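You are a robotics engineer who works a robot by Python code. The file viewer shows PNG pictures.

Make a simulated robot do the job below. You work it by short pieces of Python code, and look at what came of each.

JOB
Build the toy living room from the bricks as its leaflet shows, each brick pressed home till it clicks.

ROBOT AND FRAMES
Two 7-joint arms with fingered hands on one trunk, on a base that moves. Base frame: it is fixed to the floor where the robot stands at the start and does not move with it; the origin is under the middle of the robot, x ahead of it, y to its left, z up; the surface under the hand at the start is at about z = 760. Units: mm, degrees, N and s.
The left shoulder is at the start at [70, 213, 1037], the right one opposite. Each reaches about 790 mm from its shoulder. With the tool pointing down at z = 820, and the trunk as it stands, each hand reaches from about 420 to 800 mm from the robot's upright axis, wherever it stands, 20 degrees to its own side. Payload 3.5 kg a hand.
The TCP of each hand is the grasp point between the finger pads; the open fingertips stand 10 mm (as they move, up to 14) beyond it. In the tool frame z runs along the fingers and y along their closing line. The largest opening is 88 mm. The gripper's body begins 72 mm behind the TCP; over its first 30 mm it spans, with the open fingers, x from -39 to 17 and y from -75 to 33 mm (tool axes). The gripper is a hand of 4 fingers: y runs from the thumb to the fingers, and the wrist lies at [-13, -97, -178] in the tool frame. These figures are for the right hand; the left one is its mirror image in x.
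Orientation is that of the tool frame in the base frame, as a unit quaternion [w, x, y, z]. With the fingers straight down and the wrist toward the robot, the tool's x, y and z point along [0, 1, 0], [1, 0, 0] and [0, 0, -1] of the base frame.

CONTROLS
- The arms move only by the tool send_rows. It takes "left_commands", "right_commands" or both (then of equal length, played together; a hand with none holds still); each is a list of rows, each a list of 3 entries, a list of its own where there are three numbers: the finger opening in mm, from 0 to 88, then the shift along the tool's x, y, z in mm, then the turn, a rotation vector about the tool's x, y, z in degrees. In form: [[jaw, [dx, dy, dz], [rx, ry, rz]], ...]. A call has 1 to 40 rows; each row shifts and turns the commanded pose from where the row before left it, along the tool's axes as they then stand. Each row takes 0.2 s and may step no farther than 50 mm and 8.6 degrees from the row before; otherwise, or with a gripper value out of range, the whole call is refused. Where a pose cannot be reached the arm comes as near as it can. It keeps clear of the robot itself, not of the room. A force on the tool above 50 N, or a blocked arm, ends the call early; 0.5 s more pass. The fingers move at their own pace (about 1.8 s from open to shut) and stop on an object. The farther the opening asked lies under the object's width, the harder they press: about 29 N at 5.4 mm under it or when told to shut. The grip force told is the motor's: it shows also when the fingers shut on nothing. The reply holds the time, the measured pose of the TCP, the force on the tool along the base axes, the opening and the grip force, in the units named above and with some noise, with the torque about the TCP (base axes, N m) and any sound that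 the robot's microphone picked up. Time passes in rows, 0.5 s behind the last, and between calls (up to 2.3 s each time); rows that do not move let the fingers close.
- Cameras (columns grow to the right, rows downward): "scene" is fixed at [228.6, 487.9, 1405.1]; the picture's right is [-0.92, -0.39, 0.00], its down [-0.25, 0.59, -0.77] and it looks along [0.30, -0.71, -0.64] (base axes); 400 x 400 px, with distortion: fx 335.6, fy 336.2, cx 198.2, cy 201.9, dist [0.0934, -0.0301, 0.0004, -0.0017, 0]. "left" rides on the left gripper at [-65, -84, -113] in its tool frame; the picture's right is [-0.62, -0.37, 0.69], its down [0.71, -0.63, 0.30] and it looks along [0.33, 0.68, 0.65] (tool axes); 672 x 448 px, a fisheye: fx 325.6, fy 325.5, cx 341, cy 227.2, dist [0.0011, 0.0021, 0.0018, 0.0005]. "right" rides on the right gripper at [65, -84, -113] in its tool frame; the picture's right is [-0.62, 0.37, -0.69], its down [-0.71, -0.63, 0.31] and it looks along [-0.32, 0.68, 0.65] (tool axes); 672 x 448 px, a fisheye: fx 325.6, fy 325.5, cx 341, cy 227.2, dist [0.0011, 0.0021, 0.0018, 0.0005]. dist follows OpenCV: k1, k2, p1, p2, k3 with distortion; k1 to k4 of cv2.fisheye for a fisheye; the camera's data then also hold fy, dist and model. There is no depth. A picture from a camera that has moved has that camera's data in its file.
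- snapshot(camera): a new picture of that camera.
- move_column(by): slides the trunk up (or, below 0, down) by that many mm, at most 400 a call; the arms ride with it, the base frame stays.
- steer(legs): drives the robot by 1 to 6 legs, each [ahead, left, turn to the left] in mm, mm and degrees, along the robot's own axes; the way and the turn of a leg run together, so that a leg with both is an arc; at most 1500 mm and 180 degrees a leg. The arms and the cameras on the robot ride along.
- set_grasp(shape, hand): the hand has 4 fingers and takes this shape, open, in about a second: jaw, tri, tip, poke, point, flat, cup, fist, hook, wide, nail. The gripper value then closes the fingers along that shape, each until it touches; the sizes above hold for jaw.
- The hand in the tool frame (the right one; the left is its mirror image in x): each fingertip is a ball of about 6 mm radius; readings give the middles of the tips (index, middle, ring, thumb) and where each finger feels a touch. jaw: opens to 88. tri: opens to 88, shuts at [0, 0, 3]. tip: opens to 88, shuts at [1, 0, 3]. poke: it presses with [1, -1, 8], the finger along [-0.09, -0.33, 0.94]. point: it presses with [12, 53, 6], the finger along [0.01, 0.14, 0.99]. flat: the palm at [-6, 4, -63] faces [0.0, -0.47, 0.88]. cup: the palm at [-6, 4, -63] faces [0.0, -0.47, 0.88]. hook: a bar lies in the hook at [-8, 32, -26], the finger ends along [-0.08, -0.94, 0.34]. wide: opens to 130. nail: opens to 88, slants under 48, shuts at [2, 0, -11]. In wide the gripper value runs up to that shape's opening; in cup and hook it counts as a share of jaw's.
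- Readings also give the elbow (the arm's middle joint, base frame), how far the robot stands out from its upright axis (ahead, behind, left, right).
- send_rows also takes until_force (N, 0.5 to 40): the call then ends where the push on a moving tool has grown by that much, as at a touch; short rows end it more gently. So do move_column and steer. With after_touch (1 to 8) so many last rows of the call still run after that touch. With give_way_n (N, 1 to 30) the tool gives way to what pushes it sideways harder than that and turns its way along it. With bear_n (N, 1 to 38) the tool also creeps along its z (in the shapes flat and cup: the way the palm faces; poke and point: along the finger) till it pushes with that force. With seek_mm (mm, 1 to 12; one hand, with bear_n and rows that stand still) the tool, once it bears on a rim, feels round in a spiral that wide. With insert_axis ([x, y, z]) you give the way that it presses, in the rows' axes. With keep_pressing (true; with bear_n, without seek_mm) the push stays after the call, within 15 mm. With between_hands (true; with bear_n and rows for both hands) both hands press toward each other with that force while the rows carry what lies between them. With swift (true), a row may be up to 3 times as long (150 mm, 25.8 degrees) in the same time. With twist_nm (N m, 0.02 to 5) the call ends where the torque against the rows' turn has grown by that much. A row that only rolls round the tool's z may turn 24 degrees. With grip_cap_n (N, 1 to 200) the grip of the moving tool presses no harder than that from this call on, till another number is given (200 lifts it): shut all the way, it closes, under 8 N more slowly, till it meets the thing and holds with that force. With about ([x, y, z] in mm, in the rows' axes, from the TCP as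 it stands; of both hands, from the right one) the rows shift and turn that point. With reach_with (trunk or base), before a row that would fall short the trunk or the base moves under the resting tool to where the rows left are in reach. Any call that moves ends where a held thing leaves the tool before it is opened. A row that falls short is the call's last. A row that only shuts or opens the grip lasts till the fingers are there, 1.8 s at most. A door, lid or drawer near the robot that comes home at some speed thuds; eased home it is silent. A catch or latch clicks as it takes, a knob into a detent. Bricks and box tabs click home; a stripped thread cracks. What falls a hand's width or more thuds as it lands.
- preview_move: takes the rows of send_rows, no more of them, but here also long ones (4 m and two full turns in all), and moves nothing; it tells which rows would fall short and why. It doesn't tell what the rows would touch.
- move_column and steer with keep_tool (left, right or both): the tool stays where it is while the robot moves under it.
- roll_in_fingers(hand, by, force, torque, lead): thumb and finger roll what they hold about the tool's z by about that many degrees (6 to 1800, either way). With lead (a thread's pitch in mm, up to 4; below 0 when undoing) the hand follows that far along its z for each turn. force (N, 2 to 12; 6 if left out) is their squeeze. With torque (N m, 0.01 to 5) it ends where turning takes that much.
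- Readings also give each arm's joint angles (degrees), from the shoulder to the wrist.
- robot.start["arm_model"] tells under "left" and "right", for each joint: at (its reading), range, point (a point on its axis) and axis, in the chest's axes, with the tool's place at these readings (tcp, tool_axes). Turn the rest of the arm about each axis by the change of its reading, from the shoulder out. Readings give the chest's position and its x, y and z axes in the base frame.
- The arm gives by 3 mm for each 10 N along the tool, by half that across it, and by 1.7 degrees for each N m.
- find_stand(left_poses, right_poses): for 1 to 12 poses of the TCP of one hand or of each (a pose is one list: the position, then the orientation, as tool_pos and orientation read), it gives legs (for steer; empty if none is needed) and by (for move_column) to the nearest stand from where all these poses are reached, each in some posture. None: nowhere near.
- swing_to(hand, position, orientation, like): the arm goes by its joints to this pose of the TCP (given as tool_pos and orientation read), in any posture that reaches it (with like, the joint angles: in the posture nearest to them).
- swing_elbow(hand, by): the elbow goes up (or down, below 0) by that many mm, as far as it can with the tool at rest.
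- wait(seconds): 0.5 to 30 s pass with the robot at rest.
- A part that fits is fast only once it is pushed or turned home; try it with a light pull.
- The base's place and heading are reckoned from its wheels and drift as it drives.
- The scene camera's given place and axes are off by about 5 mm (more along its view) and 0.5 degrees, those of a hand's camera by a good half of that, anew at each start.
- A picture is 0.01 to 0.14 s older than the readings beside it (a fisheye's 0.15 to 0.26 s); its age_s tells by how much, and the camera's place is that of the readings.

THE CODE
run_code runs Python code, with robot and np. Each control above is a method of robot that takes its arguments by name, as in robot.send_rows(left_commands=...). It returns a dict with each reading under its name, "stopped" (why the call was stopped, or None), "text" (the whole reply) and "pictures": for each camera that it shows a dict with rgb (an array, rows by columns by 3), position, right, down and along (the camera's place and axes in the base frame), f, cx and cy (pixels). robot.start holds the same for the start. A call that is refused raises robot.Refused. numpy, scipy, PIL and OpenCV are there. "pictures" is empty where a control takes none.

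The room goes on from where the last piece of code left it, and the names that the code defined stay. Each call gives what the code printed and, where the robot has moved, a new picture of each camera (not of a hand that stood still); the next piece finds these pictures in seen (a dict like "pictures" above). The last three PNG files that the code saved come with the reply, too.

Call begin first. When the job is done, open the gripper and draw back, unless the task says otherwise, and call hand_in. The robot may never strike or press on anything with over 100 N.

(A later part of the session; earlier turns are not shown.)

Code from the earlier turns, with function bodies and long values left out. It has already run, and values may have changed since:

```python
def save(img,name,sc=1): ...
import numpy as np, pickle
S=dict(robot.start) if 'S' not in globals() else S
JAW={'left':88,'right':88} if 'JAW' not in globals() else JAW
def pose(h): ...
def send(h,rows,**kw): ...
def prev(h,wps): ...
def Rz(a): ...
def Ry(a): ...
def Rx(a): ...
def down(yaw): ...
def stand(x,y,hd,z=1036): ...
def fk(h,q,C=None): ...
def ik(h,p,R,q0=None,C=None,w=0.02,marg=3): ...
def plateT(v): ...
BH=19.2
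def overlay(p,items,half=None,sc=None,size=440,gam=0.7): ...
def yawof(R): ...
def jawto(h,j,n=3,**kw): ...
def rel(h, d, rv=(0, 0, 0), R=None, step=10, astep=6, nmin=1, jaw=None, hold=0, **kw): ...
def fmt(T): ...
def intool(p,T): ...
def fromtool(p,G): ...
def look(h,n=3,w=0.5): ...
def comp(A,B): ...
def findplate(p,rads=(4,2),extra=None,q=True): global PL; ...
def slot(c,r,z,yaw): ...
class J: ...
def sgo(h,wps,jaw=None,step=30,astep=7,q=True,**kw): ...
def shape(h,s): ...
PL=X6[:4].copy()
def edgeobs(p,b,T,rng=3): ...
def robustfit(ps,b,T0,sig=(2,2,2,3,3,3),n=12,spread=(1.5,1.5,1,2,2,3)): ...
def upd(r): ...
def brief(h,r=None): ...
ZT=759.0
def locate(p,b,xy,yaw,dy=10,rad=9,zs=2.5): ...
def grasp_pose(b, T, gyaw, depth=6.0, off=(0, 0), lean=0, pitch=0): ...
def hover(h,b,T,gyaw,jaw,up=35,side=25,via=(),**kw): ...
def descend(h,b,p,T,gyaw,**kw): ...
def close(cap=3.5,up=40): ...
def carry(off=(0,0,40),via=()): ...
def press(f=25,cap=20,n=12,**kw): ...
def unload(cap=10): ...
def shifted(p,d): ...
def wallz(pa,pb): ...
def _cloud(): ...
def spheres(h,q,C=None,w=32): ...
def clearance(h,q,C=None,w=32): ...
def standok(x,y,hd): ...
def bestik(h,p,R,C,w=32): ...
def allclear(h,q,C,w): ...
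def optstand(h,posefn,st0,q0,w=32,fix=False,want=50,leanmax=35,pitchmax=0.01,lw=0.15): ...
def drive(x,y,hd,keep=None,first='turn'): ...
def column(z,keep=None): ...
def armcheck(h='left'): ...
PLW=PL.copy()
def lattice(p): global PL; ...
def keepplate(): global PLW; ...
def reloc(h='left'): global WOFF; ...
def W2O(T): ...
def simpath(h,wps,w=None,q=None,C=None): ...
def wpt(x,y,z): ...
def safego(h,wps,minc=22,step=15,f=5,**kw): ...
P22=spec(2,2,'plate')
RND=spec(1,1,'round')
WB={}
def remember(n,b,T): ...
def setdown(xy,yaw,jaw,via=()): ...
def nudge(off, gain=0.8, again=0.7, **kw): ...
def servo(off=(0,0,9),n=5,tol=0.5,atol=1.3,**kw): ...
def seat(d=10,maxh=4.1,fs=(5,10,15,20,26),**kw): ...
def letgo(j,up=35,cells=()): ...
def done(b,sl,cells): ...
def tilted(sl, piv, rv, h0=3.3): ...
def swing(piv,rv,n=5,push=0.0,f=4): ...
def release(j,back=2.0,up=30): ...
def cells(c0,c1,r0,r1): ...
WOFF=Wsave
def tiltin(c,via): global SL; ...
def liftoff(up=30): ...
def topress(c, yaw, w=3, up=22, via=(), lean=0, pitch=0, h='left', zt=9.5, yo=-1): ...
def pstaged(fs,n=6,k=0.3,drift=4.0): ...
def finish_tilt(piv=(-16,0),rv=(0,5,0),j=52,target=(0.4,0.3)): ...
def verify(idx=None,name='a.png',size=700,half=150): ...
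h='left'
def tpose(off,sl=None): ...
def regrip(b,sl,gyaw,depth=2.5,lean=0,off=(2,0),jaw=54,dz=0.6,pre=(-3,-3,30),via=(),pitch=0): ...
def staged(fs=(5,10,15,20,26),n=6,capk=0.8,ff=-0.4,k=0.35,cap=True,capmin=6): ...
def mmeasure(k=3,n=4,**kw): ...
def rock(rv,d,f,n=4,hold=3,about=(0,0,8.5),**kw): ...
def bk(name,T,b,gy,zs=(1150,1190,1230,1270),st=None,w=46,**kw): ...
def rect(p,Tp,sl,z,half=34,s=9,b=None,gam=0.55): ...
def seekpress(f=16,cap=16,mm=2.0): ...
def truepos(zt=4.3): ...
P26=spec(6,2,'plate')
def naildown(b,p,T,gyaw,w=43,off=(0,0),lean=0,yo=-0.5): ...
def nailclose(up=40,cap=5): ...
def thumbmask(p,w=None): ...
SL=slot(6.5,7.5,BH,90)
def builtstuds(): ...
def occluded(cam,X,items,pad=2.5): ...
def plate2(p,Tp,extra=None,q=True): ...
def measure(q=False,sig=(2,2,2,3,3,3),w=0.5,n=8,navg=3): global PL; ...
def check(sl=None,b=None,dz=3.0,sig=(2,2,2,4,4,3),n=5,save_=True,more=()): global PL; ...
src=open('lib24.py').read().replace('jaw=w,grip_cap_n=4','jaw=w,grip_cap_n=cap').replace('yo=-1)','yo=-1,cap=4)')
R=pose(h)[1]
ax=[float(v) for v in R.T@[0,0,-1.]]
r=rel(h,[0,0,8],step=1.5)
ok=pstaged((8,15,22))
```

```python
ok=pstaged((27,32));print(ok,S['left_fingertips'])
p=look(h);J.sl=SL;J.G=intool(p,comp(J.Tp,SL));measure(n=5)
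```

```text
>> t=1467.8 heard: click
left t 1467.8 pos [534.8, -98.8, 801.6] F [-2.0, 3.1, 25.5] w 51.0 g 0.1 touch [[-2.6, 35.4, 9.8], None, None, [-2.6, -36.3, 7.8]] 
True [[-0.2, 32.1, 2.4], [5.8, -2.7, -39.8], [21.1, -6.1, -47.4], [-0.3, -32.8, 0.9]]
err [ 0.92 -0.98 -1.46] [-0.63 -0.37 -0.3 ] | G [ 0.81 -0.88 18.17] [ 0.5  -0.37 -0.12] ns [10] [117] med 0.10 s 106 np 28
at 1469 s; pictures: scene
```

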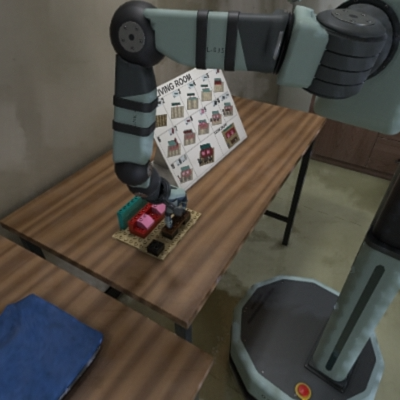

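```python
ok=pstaged((33,),n=8);print(ok)
print(liftoff(45));e=check(dz=0);done(P26,SL,[]);keepplate();print(PLW,WOFF[0])
```

```text
left t 1470.7 pos [534.8, -99.1, 801.7] F [-0.9, 4.5, 33.5] w 52.0 g 0.0 touch [[-1.7, 34.6, 8.5], None, None, [-2.5, -36.7, 8.4]] 
False
left t 1472.6 pos [532.2, -96.7, 801.9] F [0.8, -0.1, 2.4] w 51.5 g 0.1 touch [[-2.6, 34.2, 9.6], None, None, [-2.8, -37.5, 6.5]] 
left t 1474.3 pos [533.4, -97.2, 808.9] F [-0.4, -0.1, -0.1] w 54.6 g 0.0 touch None 
True
check [ 0.57 -0.72 -1.22] [-0.94  0.1  -0.3 ] [12] s 132 np 40 PL [583.41 -86.91 770.19  -6.21]
[582.92 -83.64 770.19  -6.3 ] [ 0.36 -4.16  0.  ]
at 1476 s; pictures: scene, left, a.png
```

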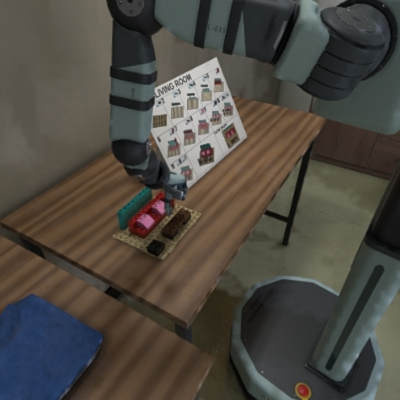

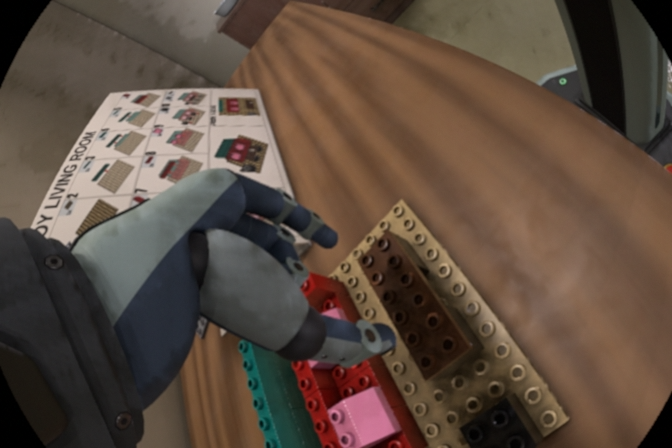

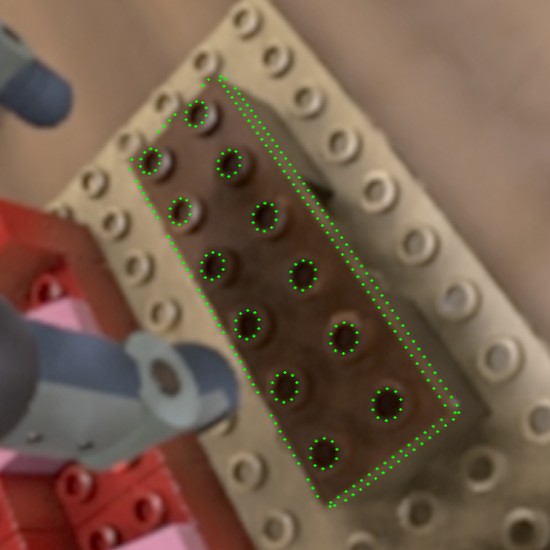

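```python
GP=W2O((np.array([814,-324,759.]),Rz(23)));GR=W2O((np.array([872,-335,759.]),Rz(0)));WR=W2O((np.array([885,-398,759.]),Rz(0)))
def pf(T,yaw,zt,ztool):
    def f(lean,pitch):
        R=down(yaw)@Ry(lean)@Rx(pitch);return T[0]+[0,0,zt]-R@[0,-0.5,ztool],R
    return f
import time;t0=time.time()
for nm,T,zt,ztool,yaws in (('gp',GP,6,-11.3,(-67,)),('gr',GR,14,3,(-50,-70,-90,-110)),('wr',WR,14,3,(-70,-90,-110,-130))):
    for yw in yaws:
        res=[]
        for st0,q0 in (((230,-270,-25,1180),[80,50,60,60,10,-20,-90]),((262,-408,-35,1200),[90,60,40,50,-20,-50,-100])):
            c,x,e,t=optstand(h,pf(T,yw,zt,ztool),st0,q0,w=36,leanmax=20,want=55);res.append((c,x,e,t))
        c,x,e,t=min(res,key=lambda a:a[0]);print(nm,yw,'cost %.0f'%c,x[:7].round(),'stand',x[7:11].round(),'lean %.0f'%x[11],'e %.1f'%e,t)
print(time.time()-t0)
```

```text
gp -67 cost 15 [ 78.  24.  62.  66.  19. -17. -93.] stand [ 266. -312.  -10. 1180.] lean -9 e 0.2 leaf thumb 35 wall palm 76 low palm 33
gr -50 cost 330 [ 78.  30.  76.  79.  31.  14. -82.] stand [ 291. -264.  -17. 1158.] lean -0 e 1.6 leaf cam 36 wall palm 23 low palm 57
gr -70 cost 7 [  80.   28.   72.   78.   28.   10. -101.] stand [ 292. -252.  -16. 1157.] lean 11 e 0.1 leaf cam 48 wall palm 37 low palm 58
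gr -90 cost 1 [  87.   26.   53.   64.   15.  -23. -114.] stand [ 261. -329.  -14. 1157.] lean 10 e 0.0 leaf fore 54 wall palm 44 low palm 58
gr -110 cost 4 [  82.   24.   37.   57.   -7.  -32. -125.] stand [ 276. -352.  -14. 1216.] lean 18 e 0.0 leaf fore 54 wall wrist 50 low palm 57
wr -70 cost 1185 [  73.   39.  102.   84.   51.   21. -101.] stand [ 292. -230.  -30. 1081.] lean 10 e 3.5 leaf cam 30 wall palm 19 low palm 58
wr -90 cost 54 [  77.   37.   85.   82.   34.   11. -121.] stand [ 297. -233.  -28. 1119.] lean 20 e 0.4 leaf cam 43 wall fing 30 low palm 56
wr -110 cost 229 [  92.   30.   45.   71.    5.  -17. -119.] stand [ 278. -236.  -30. 1148.] lean 20 e 2.1 leaf fore 55 wall wrist 36 low palm 56
wr -130 cost 4303 [ 101.   19.   43.   61.    6.  -41. -126.] stand [ 266. -230.  -24. 1050.] lean 20 e 14.3 leaf fore 51 wall wrist 24 low palm 55
30.538707733154297
at 1476 s; pictures: none, as the robot has not moved
```

```python
print(S['stands out'],S['right_joint angles'],S['right_elbow'] if 'right_elbow' in S else '')
def tryst(st,zs,items):
    for nm,(p_,R_) in items:
        out=[]
        for z in zs:
            c,q,t=bestik(h,p_,R_,stand(*st,z),36);out.append((round(float(c)),z,None if q is None else q.round().tolist(),t))
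        print(st,nm,max(out,key=lambda a:a[0]),[o[0] for o in out])
    print('   right',clearance('right',S['right_joint angles'],stand(*st,min(zs)),10)[1],'standok %.0f'%standok(*st))
Tp=plateT(PL)
sg=comp(Tp,slot(0.5,7.5,BH,0));s1=comp(Tp,slot(0,8,BH+6.4,0));s2=comp(Tp,slot(8,8,BH+6.4,0))
items=[('gp',pf(GP,-67,6,-11.3)(-5,0)),('gr',pf(GR,-92,14,3)(12,0)),('wr',pf(WR,-95,14,3)(20,0)),('slot gp',pf(sg,-96,6,-11.3)(0,0)),('slot gr',pf(s1,-80,14,3)(12,0)),('slot wr',pf(s2,-100,14,3)(20,0))]
for st in ((266,-312,-12),(290,-260,-25),(290,-320,-20)): tryst(st,(1130,1180,1260),items)
```

```text
[467.0, 265.0, 466.0, 592.0] [159.2, 31.5, -52.4, 100.1, -69.0, -30.8, 2.1] [186.5, -688.8, 1458.1]
(266, -312, -12) gp (8, 1130, [102.0, 15.0, 19.0, 81.0, -14.0, -10.0, -62.0], 'leaf thumb 35 wall palm 79 low palm 34') [8, 8, 8]
(266, -312, -12) gr (32, 1130, [100.0, 10.0, 15.0, 66.0, -22.0, -21.0, -82.0], 'leaf fore 41 wall fing 47 low palm 58') [32, 32, 32]
(266, -312, -12) wr (17, 1130, [85.0, 17.0, 63.0, 60.0, 21.0, -15.0, -123.0], 'leaf fore 17 wall fing 32 low palm 56') [17, 7, -999]
(266, -312, -12) slot gp (35, 1130, [83.0, 108.0, 68.0, 121.0, 54.0, -23.0, -163.0], 'leaf palm 201 wall wrist 391 low palm 61') [35, 35, 35]
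(266, -312, -12) slot gr (64, 1130, [84.0, 129.0, 69.0, 133.0, 45.0, -16.0, -161.0], 'leaf fing 219 wall fing 418 low palm 90') [64, 64, 64]
(266, -312, -12) slot wr (62, 1260, [82.0, 41.0, -15.0, 124.0, -62.0, 11.0, -166.0], 'leaf fing 115 wall upper 319 low palm 88') [-999, -999, 62]
   right leaf fing 104 wall palm 240 low upper 321 standok 100
(290, -260, -25) gp (8, 1130, [108.0, 25.0, 15.0, 97.0, -13.0, 3.0, -61.0], 'leaf thumb 35 wall palm 79 low palm 34') [8, 8, 8]
(290, -260, -25) gr (32, 1130, [108.0, 20.0, 11.0, 85.0, -19.0, -7.0, -84.0], 'leaf fore 60 wall fing 47 low palm 58') [32, 32, 32]
(290, -260, -25) wr (30, 1130, [86.0, 33.0, 66.0, 79.0, 22.0, -0.0, -119.0], 'leaf fore 49 wall fing 32 low palm 56') [30, 30, 27]
(290, -260, -25) slot gp (35, 1130, [77.0, 128.0, 62.0, 133.0, 45.0, -17.0, -164.0], 'leaf palm 201 wall wrist 391 low palm 61') [35, 35, 35]
(290, -260, -25) slot gr (64, 1180, [9.0, 110.0, 66.0, 134.0, -37.0, -9.0, -166.0], 'leaf fing 219 wall fing 418 low palm 90') [-999, 64, 64]
(290, -260, -25) slot wr (-999, 1130, None, '') [-999, -999, -999]
   right leaf fing 168 wall palm 339 low upper 321 standok 55
(290, -320, -20) gp (8, 1130, [108.0, 27.0, 13.0, 96.0, -15.0, -1.0, -67.0], 'leaf thumb 35 wall palm 79 low palm 34') [8, 8, 8]
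(290, -320, -20) gr (32, 1130, [108.0, 21.0, 10.0, 85.0, -21.0, -11.0, -89.0], 'leaf fore 54 wall fing 47 low palm 58') [32, 32, 32]
(290, -320, -20) wr (30, 1130, [86.0, 36.0, 66.0, 81.0, 22.0, -4.0, -124.0], 'leaf fore 40 wall fing 32 low palm 56') [30, 30, 20]
(290, -320, -20) slot gp (35, 1130, [48.0, 120.0, 78.0, 124.0, 29.0, -28.0, -166.0], 'leaf palm 201 wall wrist 391 low palm 61') [35, 35, 35]
(290, -320, -20) slot gr (64, 1130, [49.0, 135.0, 65.0, 133.0, 10.0, -24.0, -166.0], 'leaf fing 219 wall fing 418 low palm 90') [64, 64, 64]
(290, -320, -20) slot wr (-999, 1130, None, '') [-999, -999, -999]
   right leaf fing 167 wall palm 285 low upper 321 standok 58
at 1476 s; pictures: none, as the robot has not moved
```

```python
sgo(h,[(np.array([540,-95,890.]),down(-95)),(np.array([715,-90,885.]),down(-90))],jaw=36);column(1200,'left');armcheck()
shape(h,'tri');jawto(h,34,4,grip_cap_n=4);print(S['left_fingertips'])
p=look(h);findplate(p,(5,3));Tp,n=findplate(p,(2,));Tp,n=plate2(p,Tp,q=False);PL=np.r_[Tp[0],yawof(Tp[1])];print(PL);keepplate();save(p['rgb'],'l.png')
print(bestik(h,*pose(h),stand(290,-260,-25,1200),36))
```

```text
chest [126.7, -270.2, 1200.8] None
left [109.1, 31.7, -7.9, 67.5, -45.8, -40.6, -77.1] leaf palm 123 wall wrist 220 low palm 166
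[[-6.7, 22.5, 3.5], [8.1, 23.1, 2.3], [21.4, -6.0, -46.1], [0.6, -24.4, 1.5]]
plate2 71 [581.53 -88.56 769.84  -6.14   0.27   0.01] 0.164
[581.53 -88.56 769.84  -6.14]
(np.float64(123.17477641896082), array([ 133.31,   36.77,  -38.37,  121.07,  -42.16,  -17.  , -108.95]), 'leaf palm 123 wall wrist 218 low palm 165')
at 1483 s; pictures: scene, right, left, l.png
```

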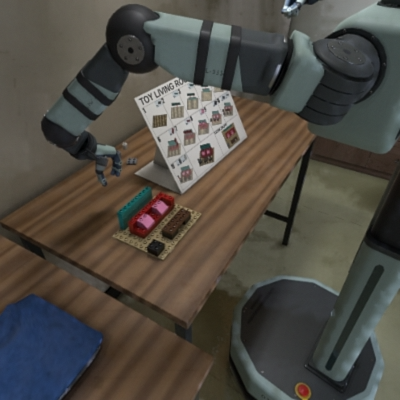

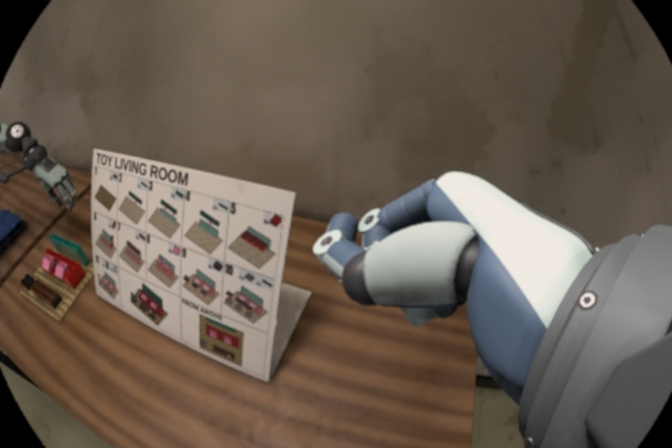

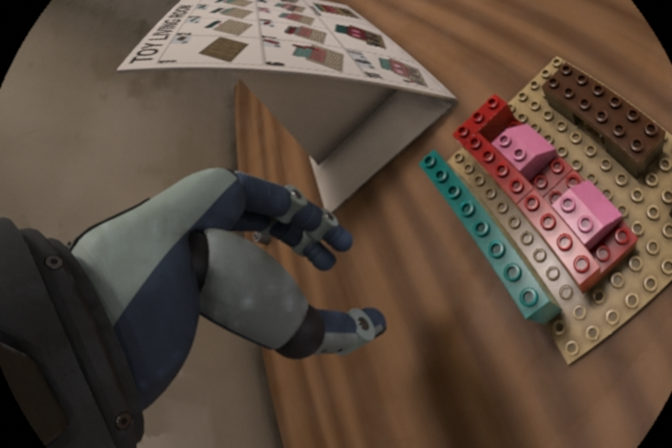

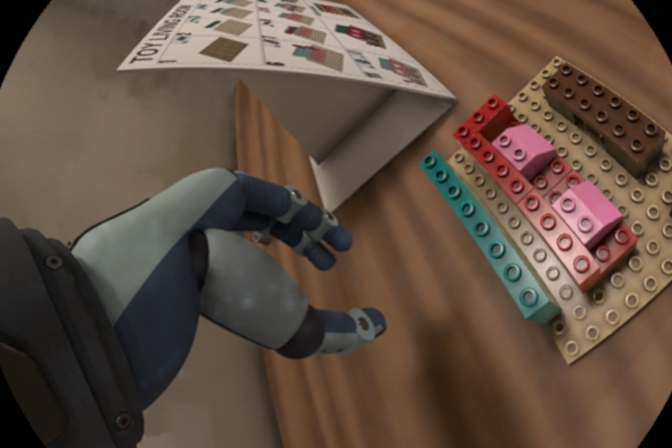

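```python
drive(290,-260,-25,'left');armcheck();p=reloc();print(WOFF[0],yawof(WOFF[1]),S['robot x, y, heading'])
```

```text
at [287.8, -255.1, -25.0] None [717.3, -88.8, 884.8] [518.5, -782.4, 1139.2]
left [128.8, 32.1, -41.5, 121.2, -50.7, -15.2, -108.0] leaf palm 123 wall wrist 220 low palm 165
reloc 22 [585.42 -89.76 770.12  -6.4 ] d [ 4.38 -4.47  0.28 -0.18]
[ 4.65 -2.67  0.  ] -0.17799166192576613 [287.6, -255.1, -25.0]
at 1489 s; pictures: scene, right
```

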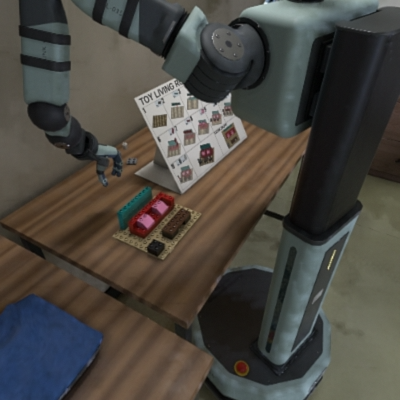

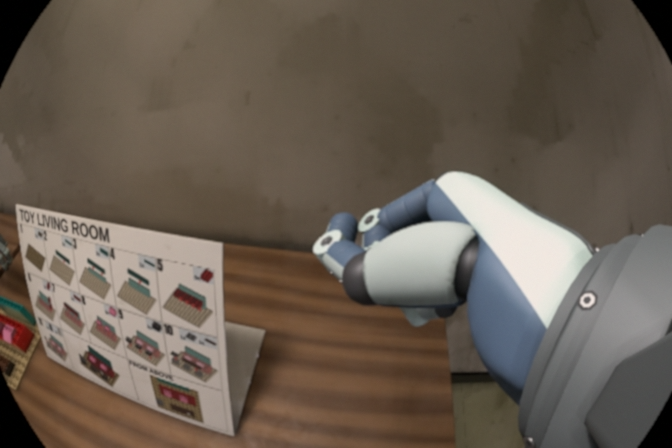

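```python
column(1150,'left');armcheck()
GP=W2O((np.array([814,-324,759.]),Rz(23)));GR=W2O((np.array([872,-335,759.]),Rz(0)));WR=W2O((np.array([885,-398,759.]),Rz(0)))
pt,R=pf(GR,-93,14,3)(12,0)
wp=[(wpt(820,-130,870),down(-90)@Ry(5)),(wpt(850,-250,840),R),(pt+[0,0,40],R),(pt,R)]
simpath(h,wp,w=34);print(prev(h,wp))
pt2,R2=pf(WR,-95,14,3)(20,0);simpath(h,wp[:3]+[(pt2+[-5,0,40],R2),(pt2,R2)],w=34)
```

```text
chest [290.8, -260.0, 1152.0] None
left [138.0, 26.7, -47.8, 125.3, -52.0, -20.6, -105.3] leaf palm 124 wall wrist 224 low palm 166
0 [129.0, 27.0, -31.0, 104.0, -49.0, -19.0, -89.0] e 0 leaf palm 135 wall palm 115 low palm 152
1 [120.0, 16.0, -15.0, 98.0, -42.0, -5.0, -83.0] e 0 leaf cam 94 wall fing 79 low palm 122
2 [111.0, 9.0, -5.0, 85.0, -35.0, -5.0, -72.0] e 0 leaf fore 59 wall fing 47 low palm 98
3 [104.0, 9.0, -4.0, 79.0, -35.0, -3.0, -73.0] e 0 leaf fore 49 wall fing 47 low palm 58
every row is in reach
left fingertips at the last pose, as now bent (base frame): [[867.0, -365.0, 769.0], [882.0, -366.0, 773.0], [886.0, -337.0, 824.0], [876.0, -319.0, 773.0]]
0 [129.0, 27.0, -31.0, 104.0, -49.0, -19.0, -89.0] e 0 leaf palm 135 wall palm 115 low palm 152
1 [120.0, 16.0, -15.0, 98.0, -42.0, -5.0, -83.0] e 0 leaf cam 94 wall fing 79 low palm 122
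2 [111.0, 9.0, -5.0, 85.0, -35.0, -5.0, -72.0] e 0 leaf fore 59 wall fing 47 low palm 98
3 [110.0, 1.0, -1.0, 81.0, -30.0, 2.0, -71.0] e 0 leaf fore 33 wall fing 37 low palm 96
4 [102.0, 2.0, -1.0, 74.0, -30.0, 3.0, -72.0] e 0 leaf fore 18 wall fing 32 low palm 56
at 1491 s; pictures: scene, right
```

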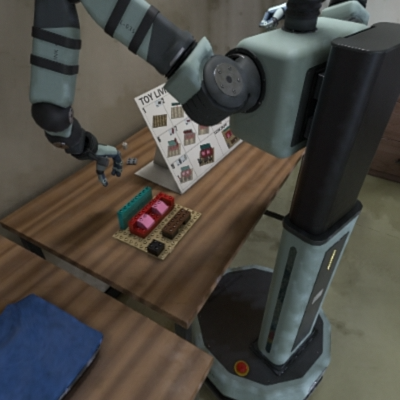

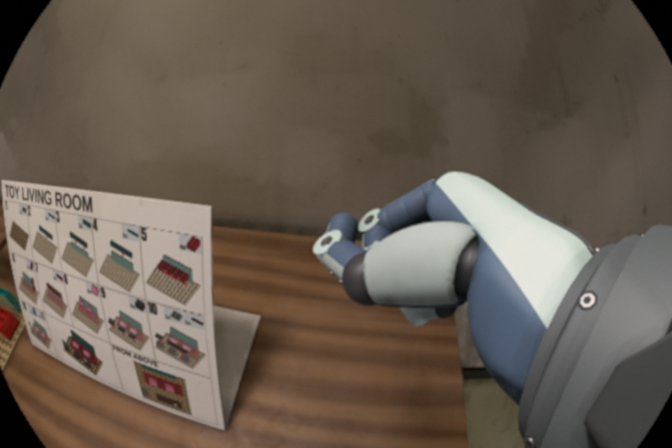

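```python
safego(h,wp[:1]);print(S['left_elbow'])
qt=np.array([86,45,60,100,15,-10,-120.]);qq,e=ik(h,*pose(h),qt);print(qq.round(),fk(h,qq)[2][3],fk(h,S['left_joint angles'])[2][3])
dz=float(fk(h,qq)[2][3][2]-fk(h,S['left_joint angles'])[2][3][2])
r=upd(robot.swing_elbow(hand=h,by=dz));brief(h,r);armcheck()
simpath(h,wp[1:],w=34);simpath(h,wp[1:3]+[(pt2+[-5,0,40],R2),(pt2,R2)],w=34)
```

```text
left [129.6, 27.7, -31.3, 104.3, -48.8, -19.0, -89.4] leaf palm 137 wall palm 116 low palm 151
[698.5, -49.4, 1294.2]
[ 103.   81.   65.  104.   46.  -20. -128.] [ 631.24  133.59 1156.28] [ 698.25  -48.38 1295.01]
left t 1498.6 pos [824.6, -134.1, 868.5] F [-0.4, 1.0, -0.3] w 35.2 g 0.2 touch None 
left [119.1, 80.4, 47.9, 105.8, 43.4, -20.5, -126.5] leaf palm 137 wall palm 117 low palm 151
0 [105.0, 58.0, 52.0, 101.0, 25.0, -10.0, -117.0] e 0 leaf cam 94 wall fing 79 low palm 122
1 [96.0, 41.0, 56.0, 87.0, 21.0, -9.0, -111.0] e 0 leaf cam 76 wall fing 47 low palm 98
2 [91.0, 39.0, 55.0, 83.0, 17.0, -9.0, -113.0] e 0 leaf fore 80 wall fing 47 low palm 58
0 [105.0, 58.0, 52.0, 101.0, 25.0, -10.0, -117.0] e 0 leaf cam 94 wall fing 79 low palm 122
1 [96.0, 41.0, 56.0, 87.0, 21.0, -9.0, -111.0] e 0 leaf cam 76 wall fing 47 low palm 98
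2 [94.0, 32.0, 57.0, 83.0, 19.0, -1.0, -112.0] e 0 leaf fore 42 wall fing 37 low palm 96
3 [89.0, 30.0, 56.0, 77.0, 15.0, -2.0, -114.0] e 0 leaf fore 43 wall fing 32 low palm 56
at 1499 s; pictures: scene, left
```

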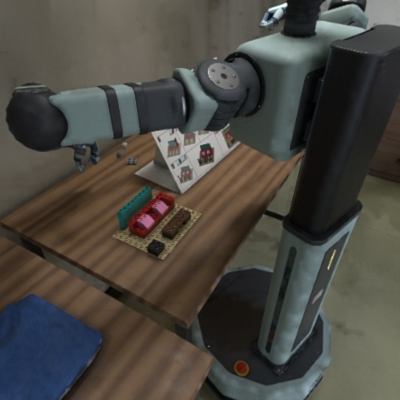

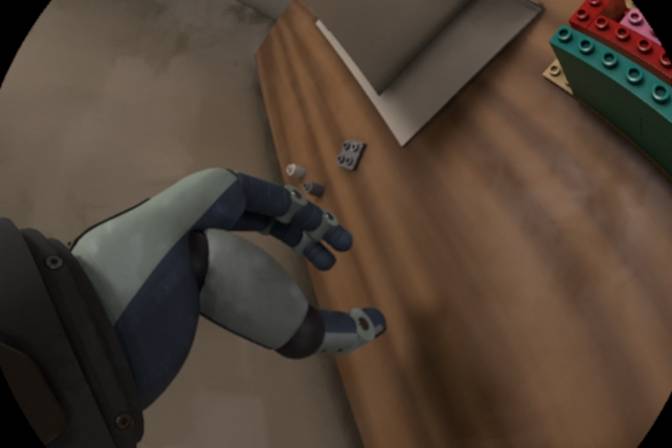

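```python
safego(h,wp[1:2]);safego(h,wp[2:3]);p=look(h,w=1);print(RND,P22)
Tg=locate(p,RND,GR[0][:2],0,0,10);Tw=locate(p,RND,WR[0][:2],0,0,12);Tq=locate(p,P22,GP[0][:2],23,10,10)
save(np.hstack([overlay(p,[(RND,Tg)],size=300),overlay(p,[(RND,Tw)],size=300),overlay(p,[(P22,Tq)],size=300)]),'a.png')
```

```text
left [106.4, 58.6, 49.3, 101.7, 23.9, -9.7, -116.8] leaf cam 95 wall fing 82 low palm 123
left [97.0, 42.0, 54.5, 87.6, 20.1, -8.8, -111.1] leaf cam 76 wall fing 46 low palm 100
{'nx': 1, 'ny': 1, 'kind': 'round', 'H': 19.2} {'nx': 2, 'ny': 2, 'kind': 'plate', 'H': 6.4}
found [ 876.41 -343.25  757.4 ] yaw 0.00 tilt [-0. -0.] c 0.89 [1] [40] med 0.24 s 28
found [ 898.75 -400.65  758.82] yaw 0.00 tilt [ 0. -0.] c 0.28 [1] [9] med 0.22 s 6
found [ 816.06 -331.04  757.94] yaw 22.51 tilt [-0. -0.] c 0.81 [4] [56] med 0.11 s 65
at 1511 s; pictures: scene, left, a.png
```

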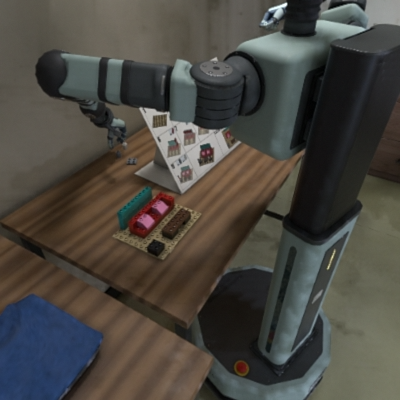

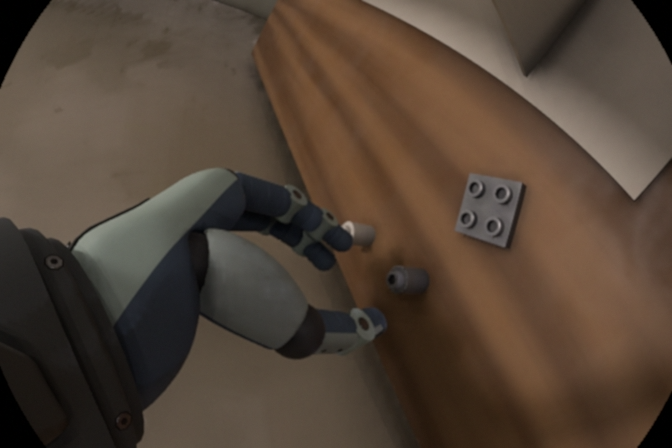

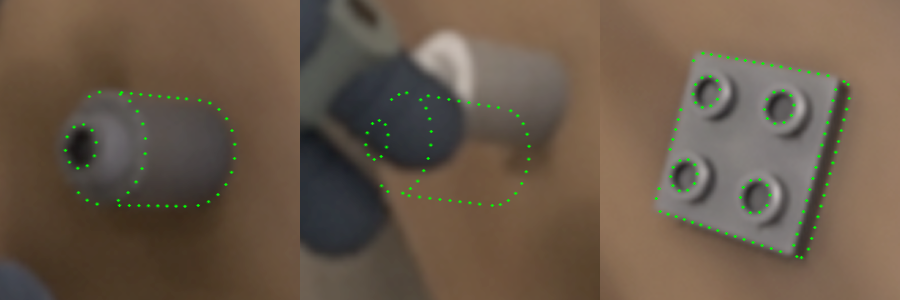

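```python
remember('gplate',P22,Tq);b=RND
descend(h,b,p,Tg,-93,depth=5,lean=11,off=(-0.6,1.0));armcheck()
save(overlay(J.p,[(b,J.Tb)],size=500,half=70),'b.png')
```

```text
gplate [ 812.43 -325.85  757.94] yaw 22.69 tilt [-0. -0.]
above [ 878.7  -344.22  757.29] yaw -0.00 tilt [-0.  0.] [1] s 29
down [ 878.07 -343.48  758.8 ] yaw -0.00 tilt [-0.  0.] [1] s 31 G [-2.16 -0.79 16.09]
left [91.0, 38.6, 53.5, 81.4, 15.6, -10.4, -111.6] leaf fore 80 wall palm 45 low palm 59
at 1514 s; pictures: scene, left, b.png
```

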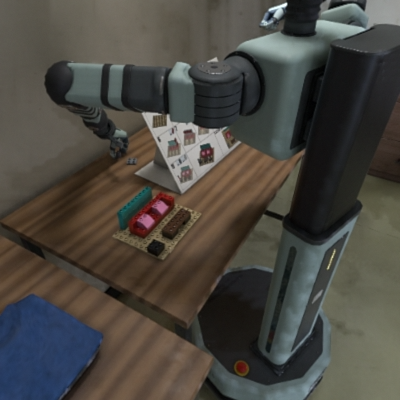

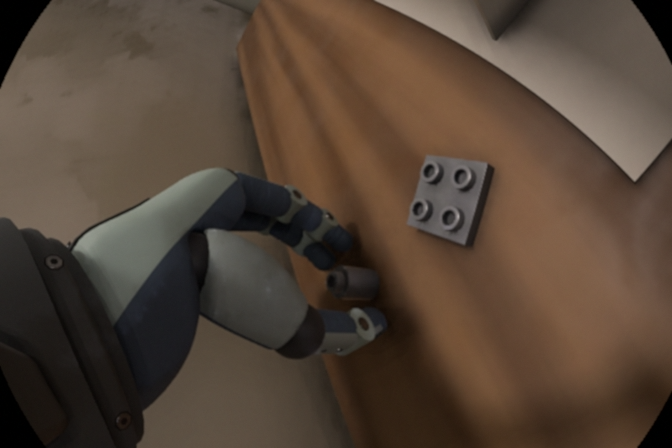

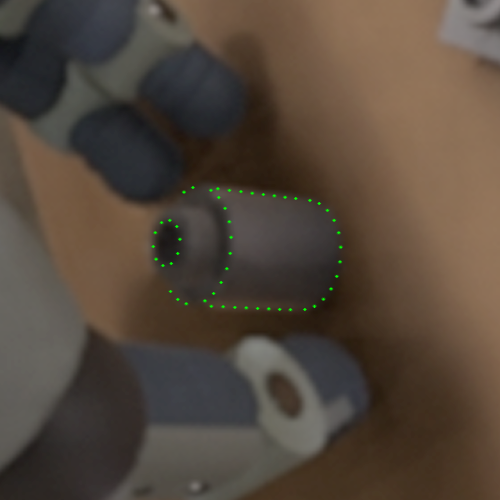

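```python
def close(cap=3.5,up=40):
    h=J.h;r=jawto(h,0,1,grip_cap_n=cap);r=jawto(h,0,3);brief(h,r);sy=0.01 if J.b['kind']=='round' else 4
    p=look(h);T,I=robustfit([p],J.b,fromtool(p,J.G),sig=(3,3,2,3,3,sy),n=3);J.G=intool(p,T)
    r=rel(h,[0,0,12],step=4);r=rel(h,[0,0,up-12],step=10);brief(h,r)
    p=look(h);T,I=robustfit([p],J.b,fromtool(p,J.G),sig=(2,2,2,3,3,sy),n=4);J.G=intool(p,T);J.p,J.Tb=p,T
    print('held G',J.G[0],fmt(T),I['ns'],'s %.0f'%I['s']);save(overlay(p,[(J.b,T)],size=500,half=70),'a.png')
close(4,40);armcheck()
```

```text
left t 1516.7 pos [876.9, -344.0, 775.1] F [0.0, -0.1, 1.1] w 5.5 g 2.8 touch [[-5.2, 4.5, 4.8], [4.9, 3.4, 2.8], None, [-0.3, -11.6, 2.7]] 
left t 1519.5 pos [877.4, -343.1, 816.0] F [0.0, 0.8, -0.8] w 6.2 g 3.7 touch [[-4.8, 4.7, 3.6], [5.4, 3.5, 2.9], None, [0.3, -10.2, 3.0]] 
held G [-1.01 -1.04 18.17] [ 879.72 -342.82  798.88] yaw 0.00 tilt [ 0.99 -1.77] [1] s 21
left [97.0, 41.2, 54.8, 86.3, 20.7, -10.8, -110.0] leaf cam 77 wall palm 45 low palm 99
at 1520 s; pictures: scene, left, a.png
```

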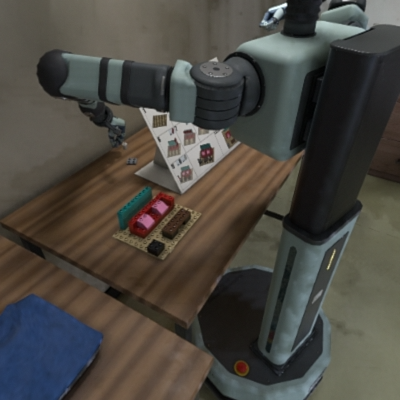

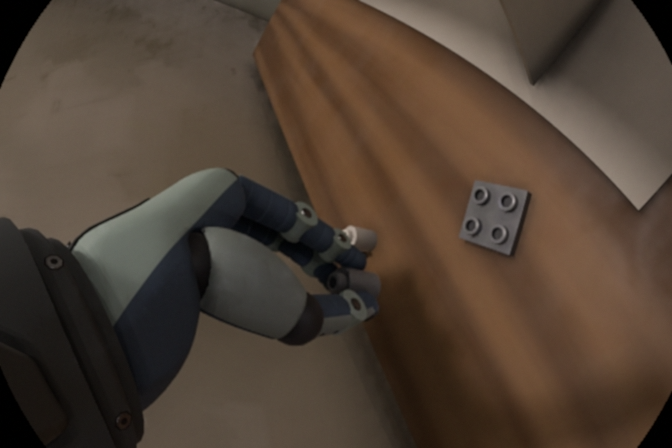

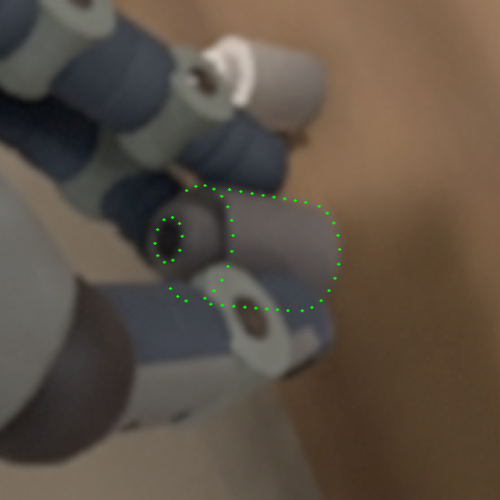

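```python
def stage(xy,R,jaw,name,Gz=None):
    b=J.b;Gt=J.G[0]
    pt=np.array([xy[0],xy[1],ZT])-R@Gt
    safego(h,[(pt+[0,0,45],R)]);sgo(h,[(pt+[0,0,8],R)],step=8,until_force=3)
    sy=0.01 if b['kind']=='round' else 3
    p=look(h);T,I=robustfit([p],b,fromtool(p,J.G),sig=(2,2,2,3,3,sy),n=4);J.G=intool(p,T);print('over table',fmt(T),'s %.0f'%I['s'])
    tilt=np.degrees(np.cross(T[1][:,2],[0,0,1]))
    if np.linalg.norm(tilt)>4: rel(h,[0,0,0],rv=tilt*0.8,step=5)
    r=rel(h,[0,0,-14],step=1,until_force=1.8);brief(h,r)
    r=jawto(h,jaw,3);brief(h,r);r=rel(h,[0,0,14],step=3,until_force=3);r=rel(h,[0,0,30],step=8)
    p=look(h);T=locate(p,b,T[0][:2],yawof(T[1]) if b['kind']!='round' else 0,0 if b['kind']=='round' else 8,7);remember(name,b,T);save(overlay(p,[(b,T)],size=400,half=70),'a.png')
R=pose(h)[1]
safego(h,[(wpt(850,-250,840),R),(wpt(820,-130,850),R)])
stage((800,-20),R,30,'gr')
```

```text
left [106.3, 58.3, 48.9, 100.7, 23.5, -11.2, -116.4] leaf cam 98 wall palm 81 low palm 121
left [120.1, 81.7, 42.2, 108.0, 37.0, -16.7, -132.6] leaf palm 136 wall palm 126 low palm 132
left [122.1, 99.4, 45.5, 100.8, 53.6, -22.4, -155.6] leaf palm 216 wall palm 166 low palm 104
over table [798.65 -20.41 768.78] yaw -0.13 tilt [ 1.96 -0.52] s 15
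left t 1542.9 pos [799.2, -20.7, 774.6] F [0.7, -0.1, 1.0] w 6.3 g 3.9 touch [[-5.5, 4.6, 4.1], [4.8, 2.9, 3.2], None, [0.8, -9.8, 3.1]] STOP stopped in row 14 (left hand): the force
left t 1544.6 pos [799.3, -20.6, 774.4] F [-0.7, -0.1, 0.9] w 28.5 g 0.1 touch None 
found [797.97 -19.46 757.51] yaw 0.00 tilt [-0.  0.] c 0.90 [1] [41] med 0.37 s 29
gr [793.36 -14.32 757.51] yaw 0.18 tilt [-0.  0.]
at 1548 s; pictures: scene, left, a.png
```

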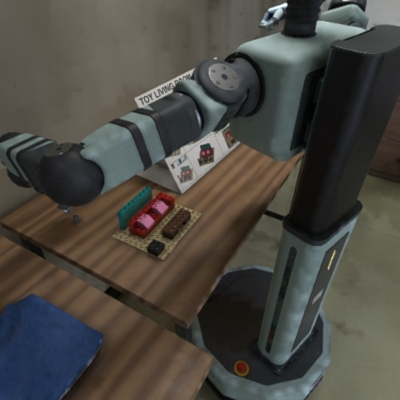

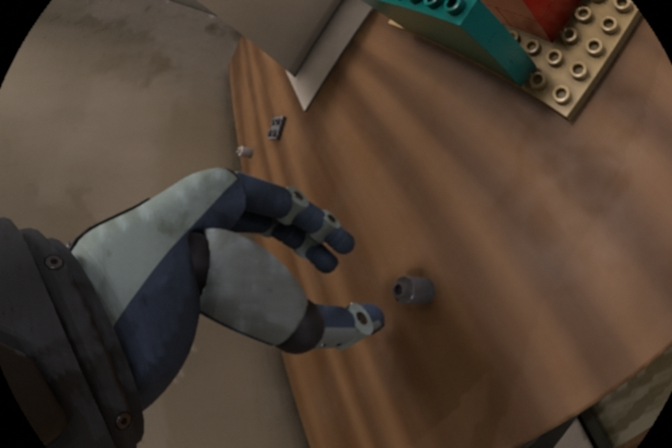

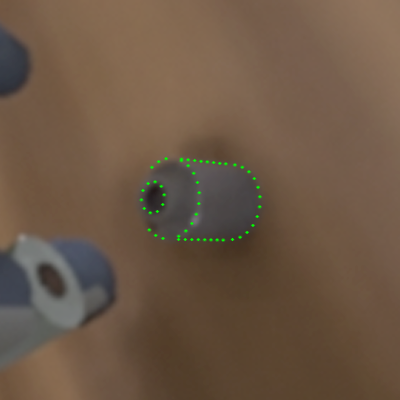

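```python
WR=(np.array([891,-407,759.]),np.eye(3));pt2,R2=pf(WR,-95,14,3)(19,0)
safego(h,[(wpt(820,-130,850),R),(wpt(850,-250,840),R)],jaw=32)
wp=[(wpt(865,-335,825),R2),(pt2+[-4,0,38],R2)];simpath(h,wp+[(pt2,R2)],w=32)
safego(h,wp[:1]);safego(h,wp[1:]);p=look(h,w=1)
Tw=locate(p,RND,WR[0][:2],0,0,12);save(overlay(p,[(RND,Tw)],size=400,half=70),'a.png')
```

```text
left [120.8, 81.8, 41.3, 108.7, 36.6, -15.6, -132.1] leaf palm 135 wall palm 127 low palm 132
left [108.8, 57.1, 45.7, 100.7, 22.0, -12.1, -114.8] leaf cam 95 wall palm 80 low palm 125
0 [101.0, 43.0, 50.0, 95.0, 16.0, -2.0, -113.0] e 0 leaf fore 60 wall fing 58 low palm 106
1 [96.0, 30.0, 53.0, 81.0, 16.0, -4.0, -109.0] e 0 leaf fore 43 wall fing 32 low palm 94
2 [90.0, 28.0, 52.0, 75.0, 12.0, -5.0, -111.0] e 0 leaf fore 41 wall fing 28 low palm 56
left [100.6, 43.8, 50.3, 95.9, 15.8, -0.5, -113.8] leaf fore 59 wall fing 60 low palm 108
left [96.0, 30.1, 52.5, 81.0, 15.7, -3.9, -108.8] leaf fore 44 wall fing 32 low palm 96
found [ 887.96 -400.26  756.78] yaw -0.00 tilt [-0.  0.] c 0.87 [1] [41] med 0.10 s 37
at 1570 s; pictures: scene, left, a.png
```

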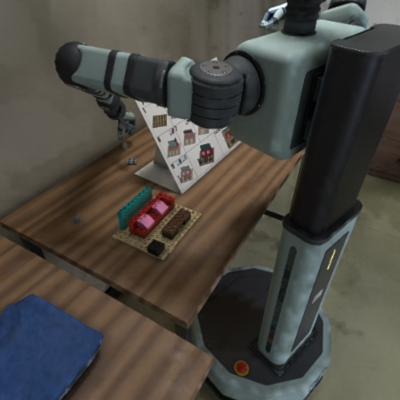

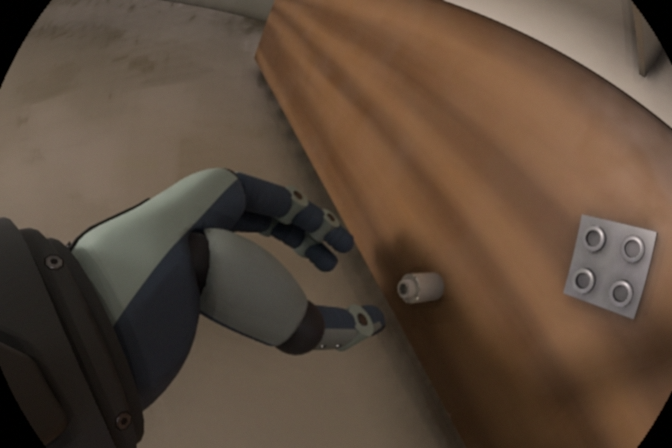

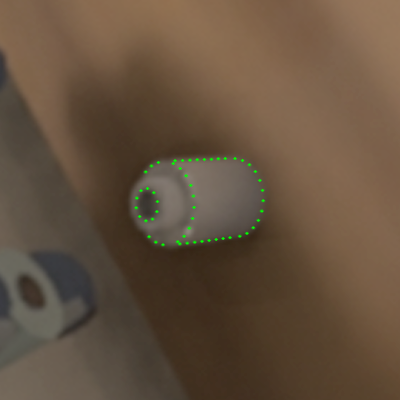

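```python
descend(h,RND,p,Tw,-95,depth=5.3,lean=16,off=(-0.6,1.0));armcheck()
save(overlay(J.p,[(RND,J.Tb)],size=500,half=70),'b.png');print(J.G[0])
ex=np.array([0.6-13.9*np.sin(np.radians(16)),0])
if np.abs(J.G[0][:2]-ex).max()<2.2: close(4,40);armcheck()
```

```text
above [ 888.86 -400.44  757.21] yaw -0.00 tilt [-0.  0.] [1] s 35
down [ 888.86 -400.6   758.31] yaw -0.00 tilt [-0.  0.] [1] s 25 G [-2.87 -1.4  14.6 ]
left [90.4, 28.5, 51.2, 74.9, 11.7, -7.2, -109.5] leaf fore 46 wall fing 32 low palm 56
[-2.87 -1.4  14.6 ]
left t 1574.9 pos [888.6, -401.0, 773.2] F [-0.7, -0.7, 1.3] w 6.7 g 4.0 touch [[-7.2, 5.9, 5.4], [3.5, 5.8, 3.2], None, [0.7, -9.2, 3.4]] 
left t 1577.3 pos [887.5, -402.0, 811.9] F [-0.6, 0.6, 0.4] w 6.6 g 3.8 touch [[-6.2, 4.6, 4.2], [3.5, 5.3, 3.1], None, [-2.0, -9.1, 2.6]] 
held G [-2.75 -0.36 15.12] [ 888.71 -401.08  797.11] yaw 0.01 tilt [ 0.92 -1.15] [1] s 24
left [95.2, 30.7, 52.8, 79.3, 15.9, -7.3, -108.4] leaf fore 52 wall fing 30 low palm 95
at 1578 s; pictures: scene, left, b.png, a.png
```

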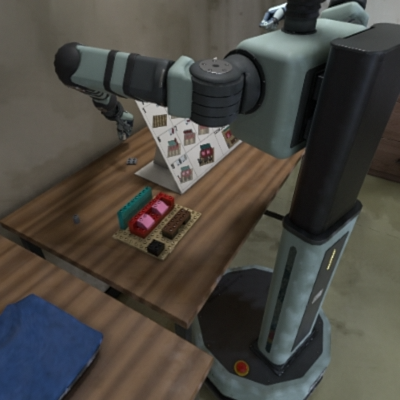

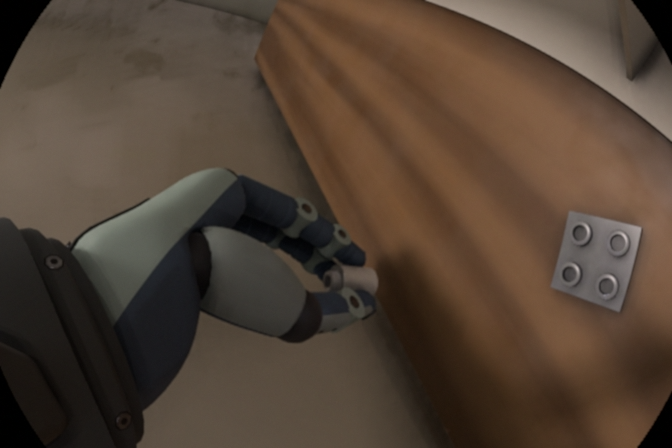

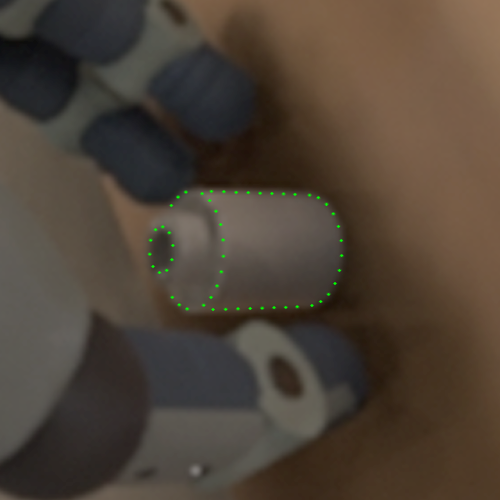

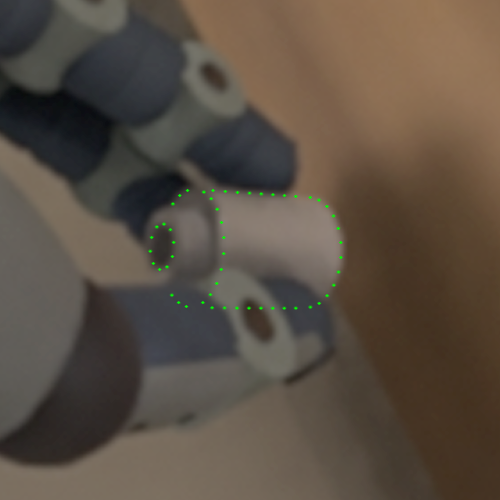

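```python
R2=pose(h)[1]
safego(h,[(wpt(865,-335,825),R2),(wpt(850,-250,840),R2)])
stage((805,-105),R2,30,'wr')
```

```text
left [101.5, 42.1, 48.9, 93.2, 16.3, -4.8, -111.1] leaf cam 63 wall fing 58 low palm 110
left [109.5, 58.3, 44.0, 104.4, 19.2, -6.5, -119.1] leaf cam 94 wall fing 85 low palm 123
left [122.9, 91.0, 35.6, 111.5, 35.3, -12.2, -144.6] leaf palm 147 wall fing 154 low palm 101
over table [ 806.22 -104.3   768.34] yaw 0.19 tilt [-0.14 -2.66] s 26
left t 1599.1 pos [803.5, -104.7, 773.1] F [-0.5, -0.1, -0.4] w 5.7 g 4.1 touch [[-5.4, 6.0, 4.6], [5.4, 5.4, 3.3], None, [-1.3, -8.1, 3.4]] STOP stopped in row 12 (left hand): the force
left t 1600.8 pos [805.0, -103.2, 772.9] F [-0.9, -1.0, -0.8] w 28.4 g 0.1 touch None 
found [ 805.98 -105.15  757.25] yaw -0.00 tilt [-0.  0.] c 0.89 [1] [41] med 0.20 s 35
wr [801.64 -99.99 757.25] yaw 0.18 tilt [-0.  0.]
at 1604 s; pictures: scene, left, a.png
```

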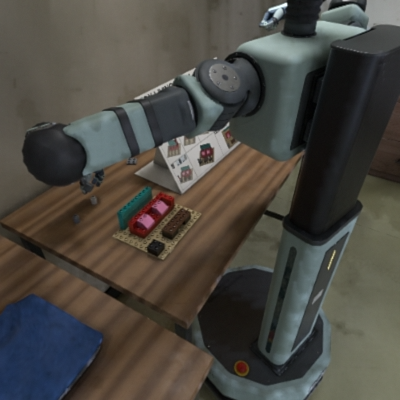

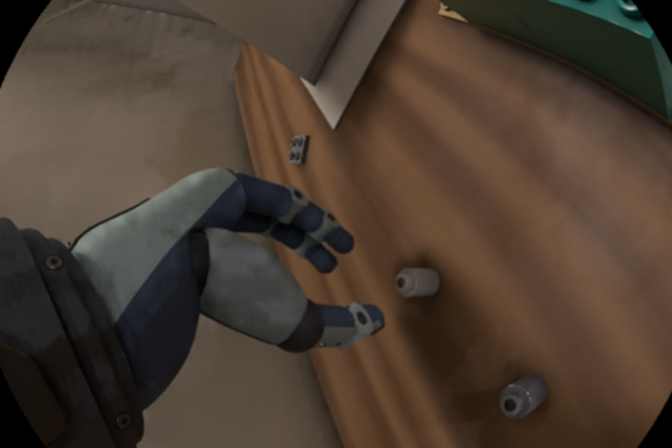

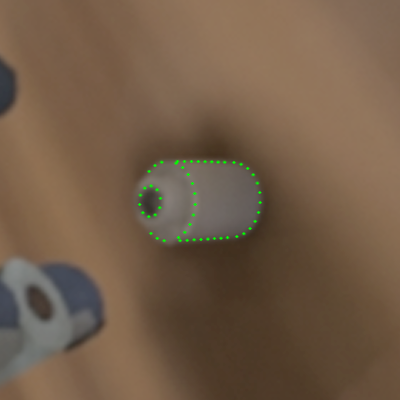

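```python
safego(h,[(wpt(825,-150,850),down(-75))]);shape(h,'nail');jawto(h,43,5,grip_cap_n=5)
b,T=WB['gplate'];T=W2O(T);pt,R=pf(T,yawof(T[1])-90,6,-11.3)(0,0);print(pt)
wp=[(wpt(835,-215,810),R),(pt+[12,8,30],R),(pt+[0,0,26],R),(pt,R)];simpath(h,wp,w=50);print(prev(h,wp))
```

```text
left [121.6, 75.3, 37.6, 107.1, 31.9, -13.6, -107.0] leaf fing 139 wall palm 99 low palm 132
[ 816.26 -331.51  752.64]
0 [107.0, 62.0, 42.0, 105.0, 19.0, -2.0, -93.0] e 0 leaf cam 83 wall palm 77 low palm 91
1 [97.0, 44.0, 48.0, 99.0, 16.0, 6.0, -82.0] e 0 leaf cam 30 wall palm 74 low palm 64
2 [96.0, 43.0, 48.0, 100.0, 16.0, 9.0, -81.0] e 0 leaf cam 21 wall palm 85 low palm 60
3 [92.0, 41.0, 47.0, 97.0, 12.0, 9.0, -82.0] e 0 leaf thumb 30 wall palm 85 low palm 34
every row is in reach
left fingertips at the last pose, as now bent (base frame): [[827.0, -356.0, 762.0], [823.0, -325.0, 790.0], [834.0, -317.0, 797.0], [806.0, -305.0, 762.0]]
at 1610 s; pictures: scene, left
```

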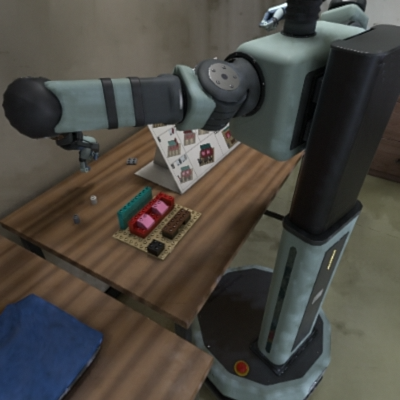

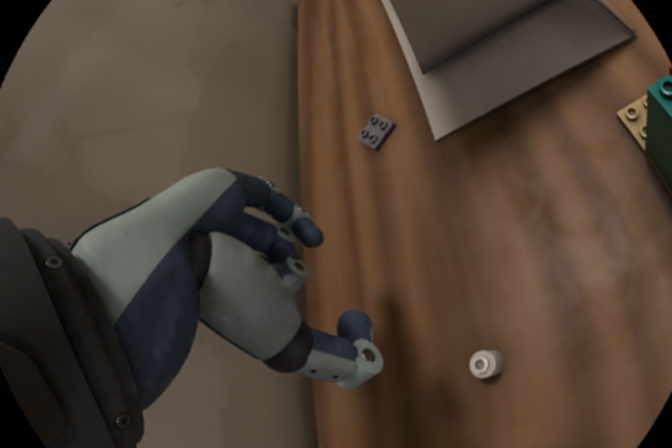

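```python
pt,R=pf(T,yawof(T[1])-90,6,-11.3)(-6,0)
wp=[(wpt(838,-215,800),R),(pt+[12,8,22],R)];simpath(h,wp+[(pt+[0,0,17],R),(pt,R)],w=50)
safego(h,wp[:1]);safego(h,wp[1:]);p=look(h,w=1)
T=locate(p,b,T[0][:2],yawof(T[1]),6,7);save(overlay(p,[(b,T)],size=500,half=80),'a.png')
```

```text
0 [104.0, 60.0, 43.0, 98.0, 17.0, -10.0, -91.0] e 0 leaf fing 88 wall palm 68 low palm 80
1 [95.0, 44.0, 49.0, 94.0, 14.0, -1.0, -80.0] e 0 leaf cam 43 wall palm 69 low palm 54
2 [94.0, 43.0, 49.0, 96.0, 14.0, 1.0, -80.0] e 0 leaf thumb 34 wall palm 80 low palm 49
3 [91.0, 42.0, 49.0, 93.0, 12.0, 1.0, -81.0] e 0 leaf thumb 30 wall palm 80 low palm 32
left [104.6, 59.9, 41.1, 98.9, 16.5, -9.7, -90.5] leaf fing 87 wall palm 69 low palm 80
left [95.6, 44.2, 47.3, 95.3, 13.3, -0.8, -80.0] leaf cam 40 wall palm 73 low palm 55
found [ 817.5  -330.44  757.18] yaw 22.78 tilt [-0. -0.] c 0.79 [4] [54] med 0.10 s 58
at 1621 s; pictures: scene, left, a.png
```

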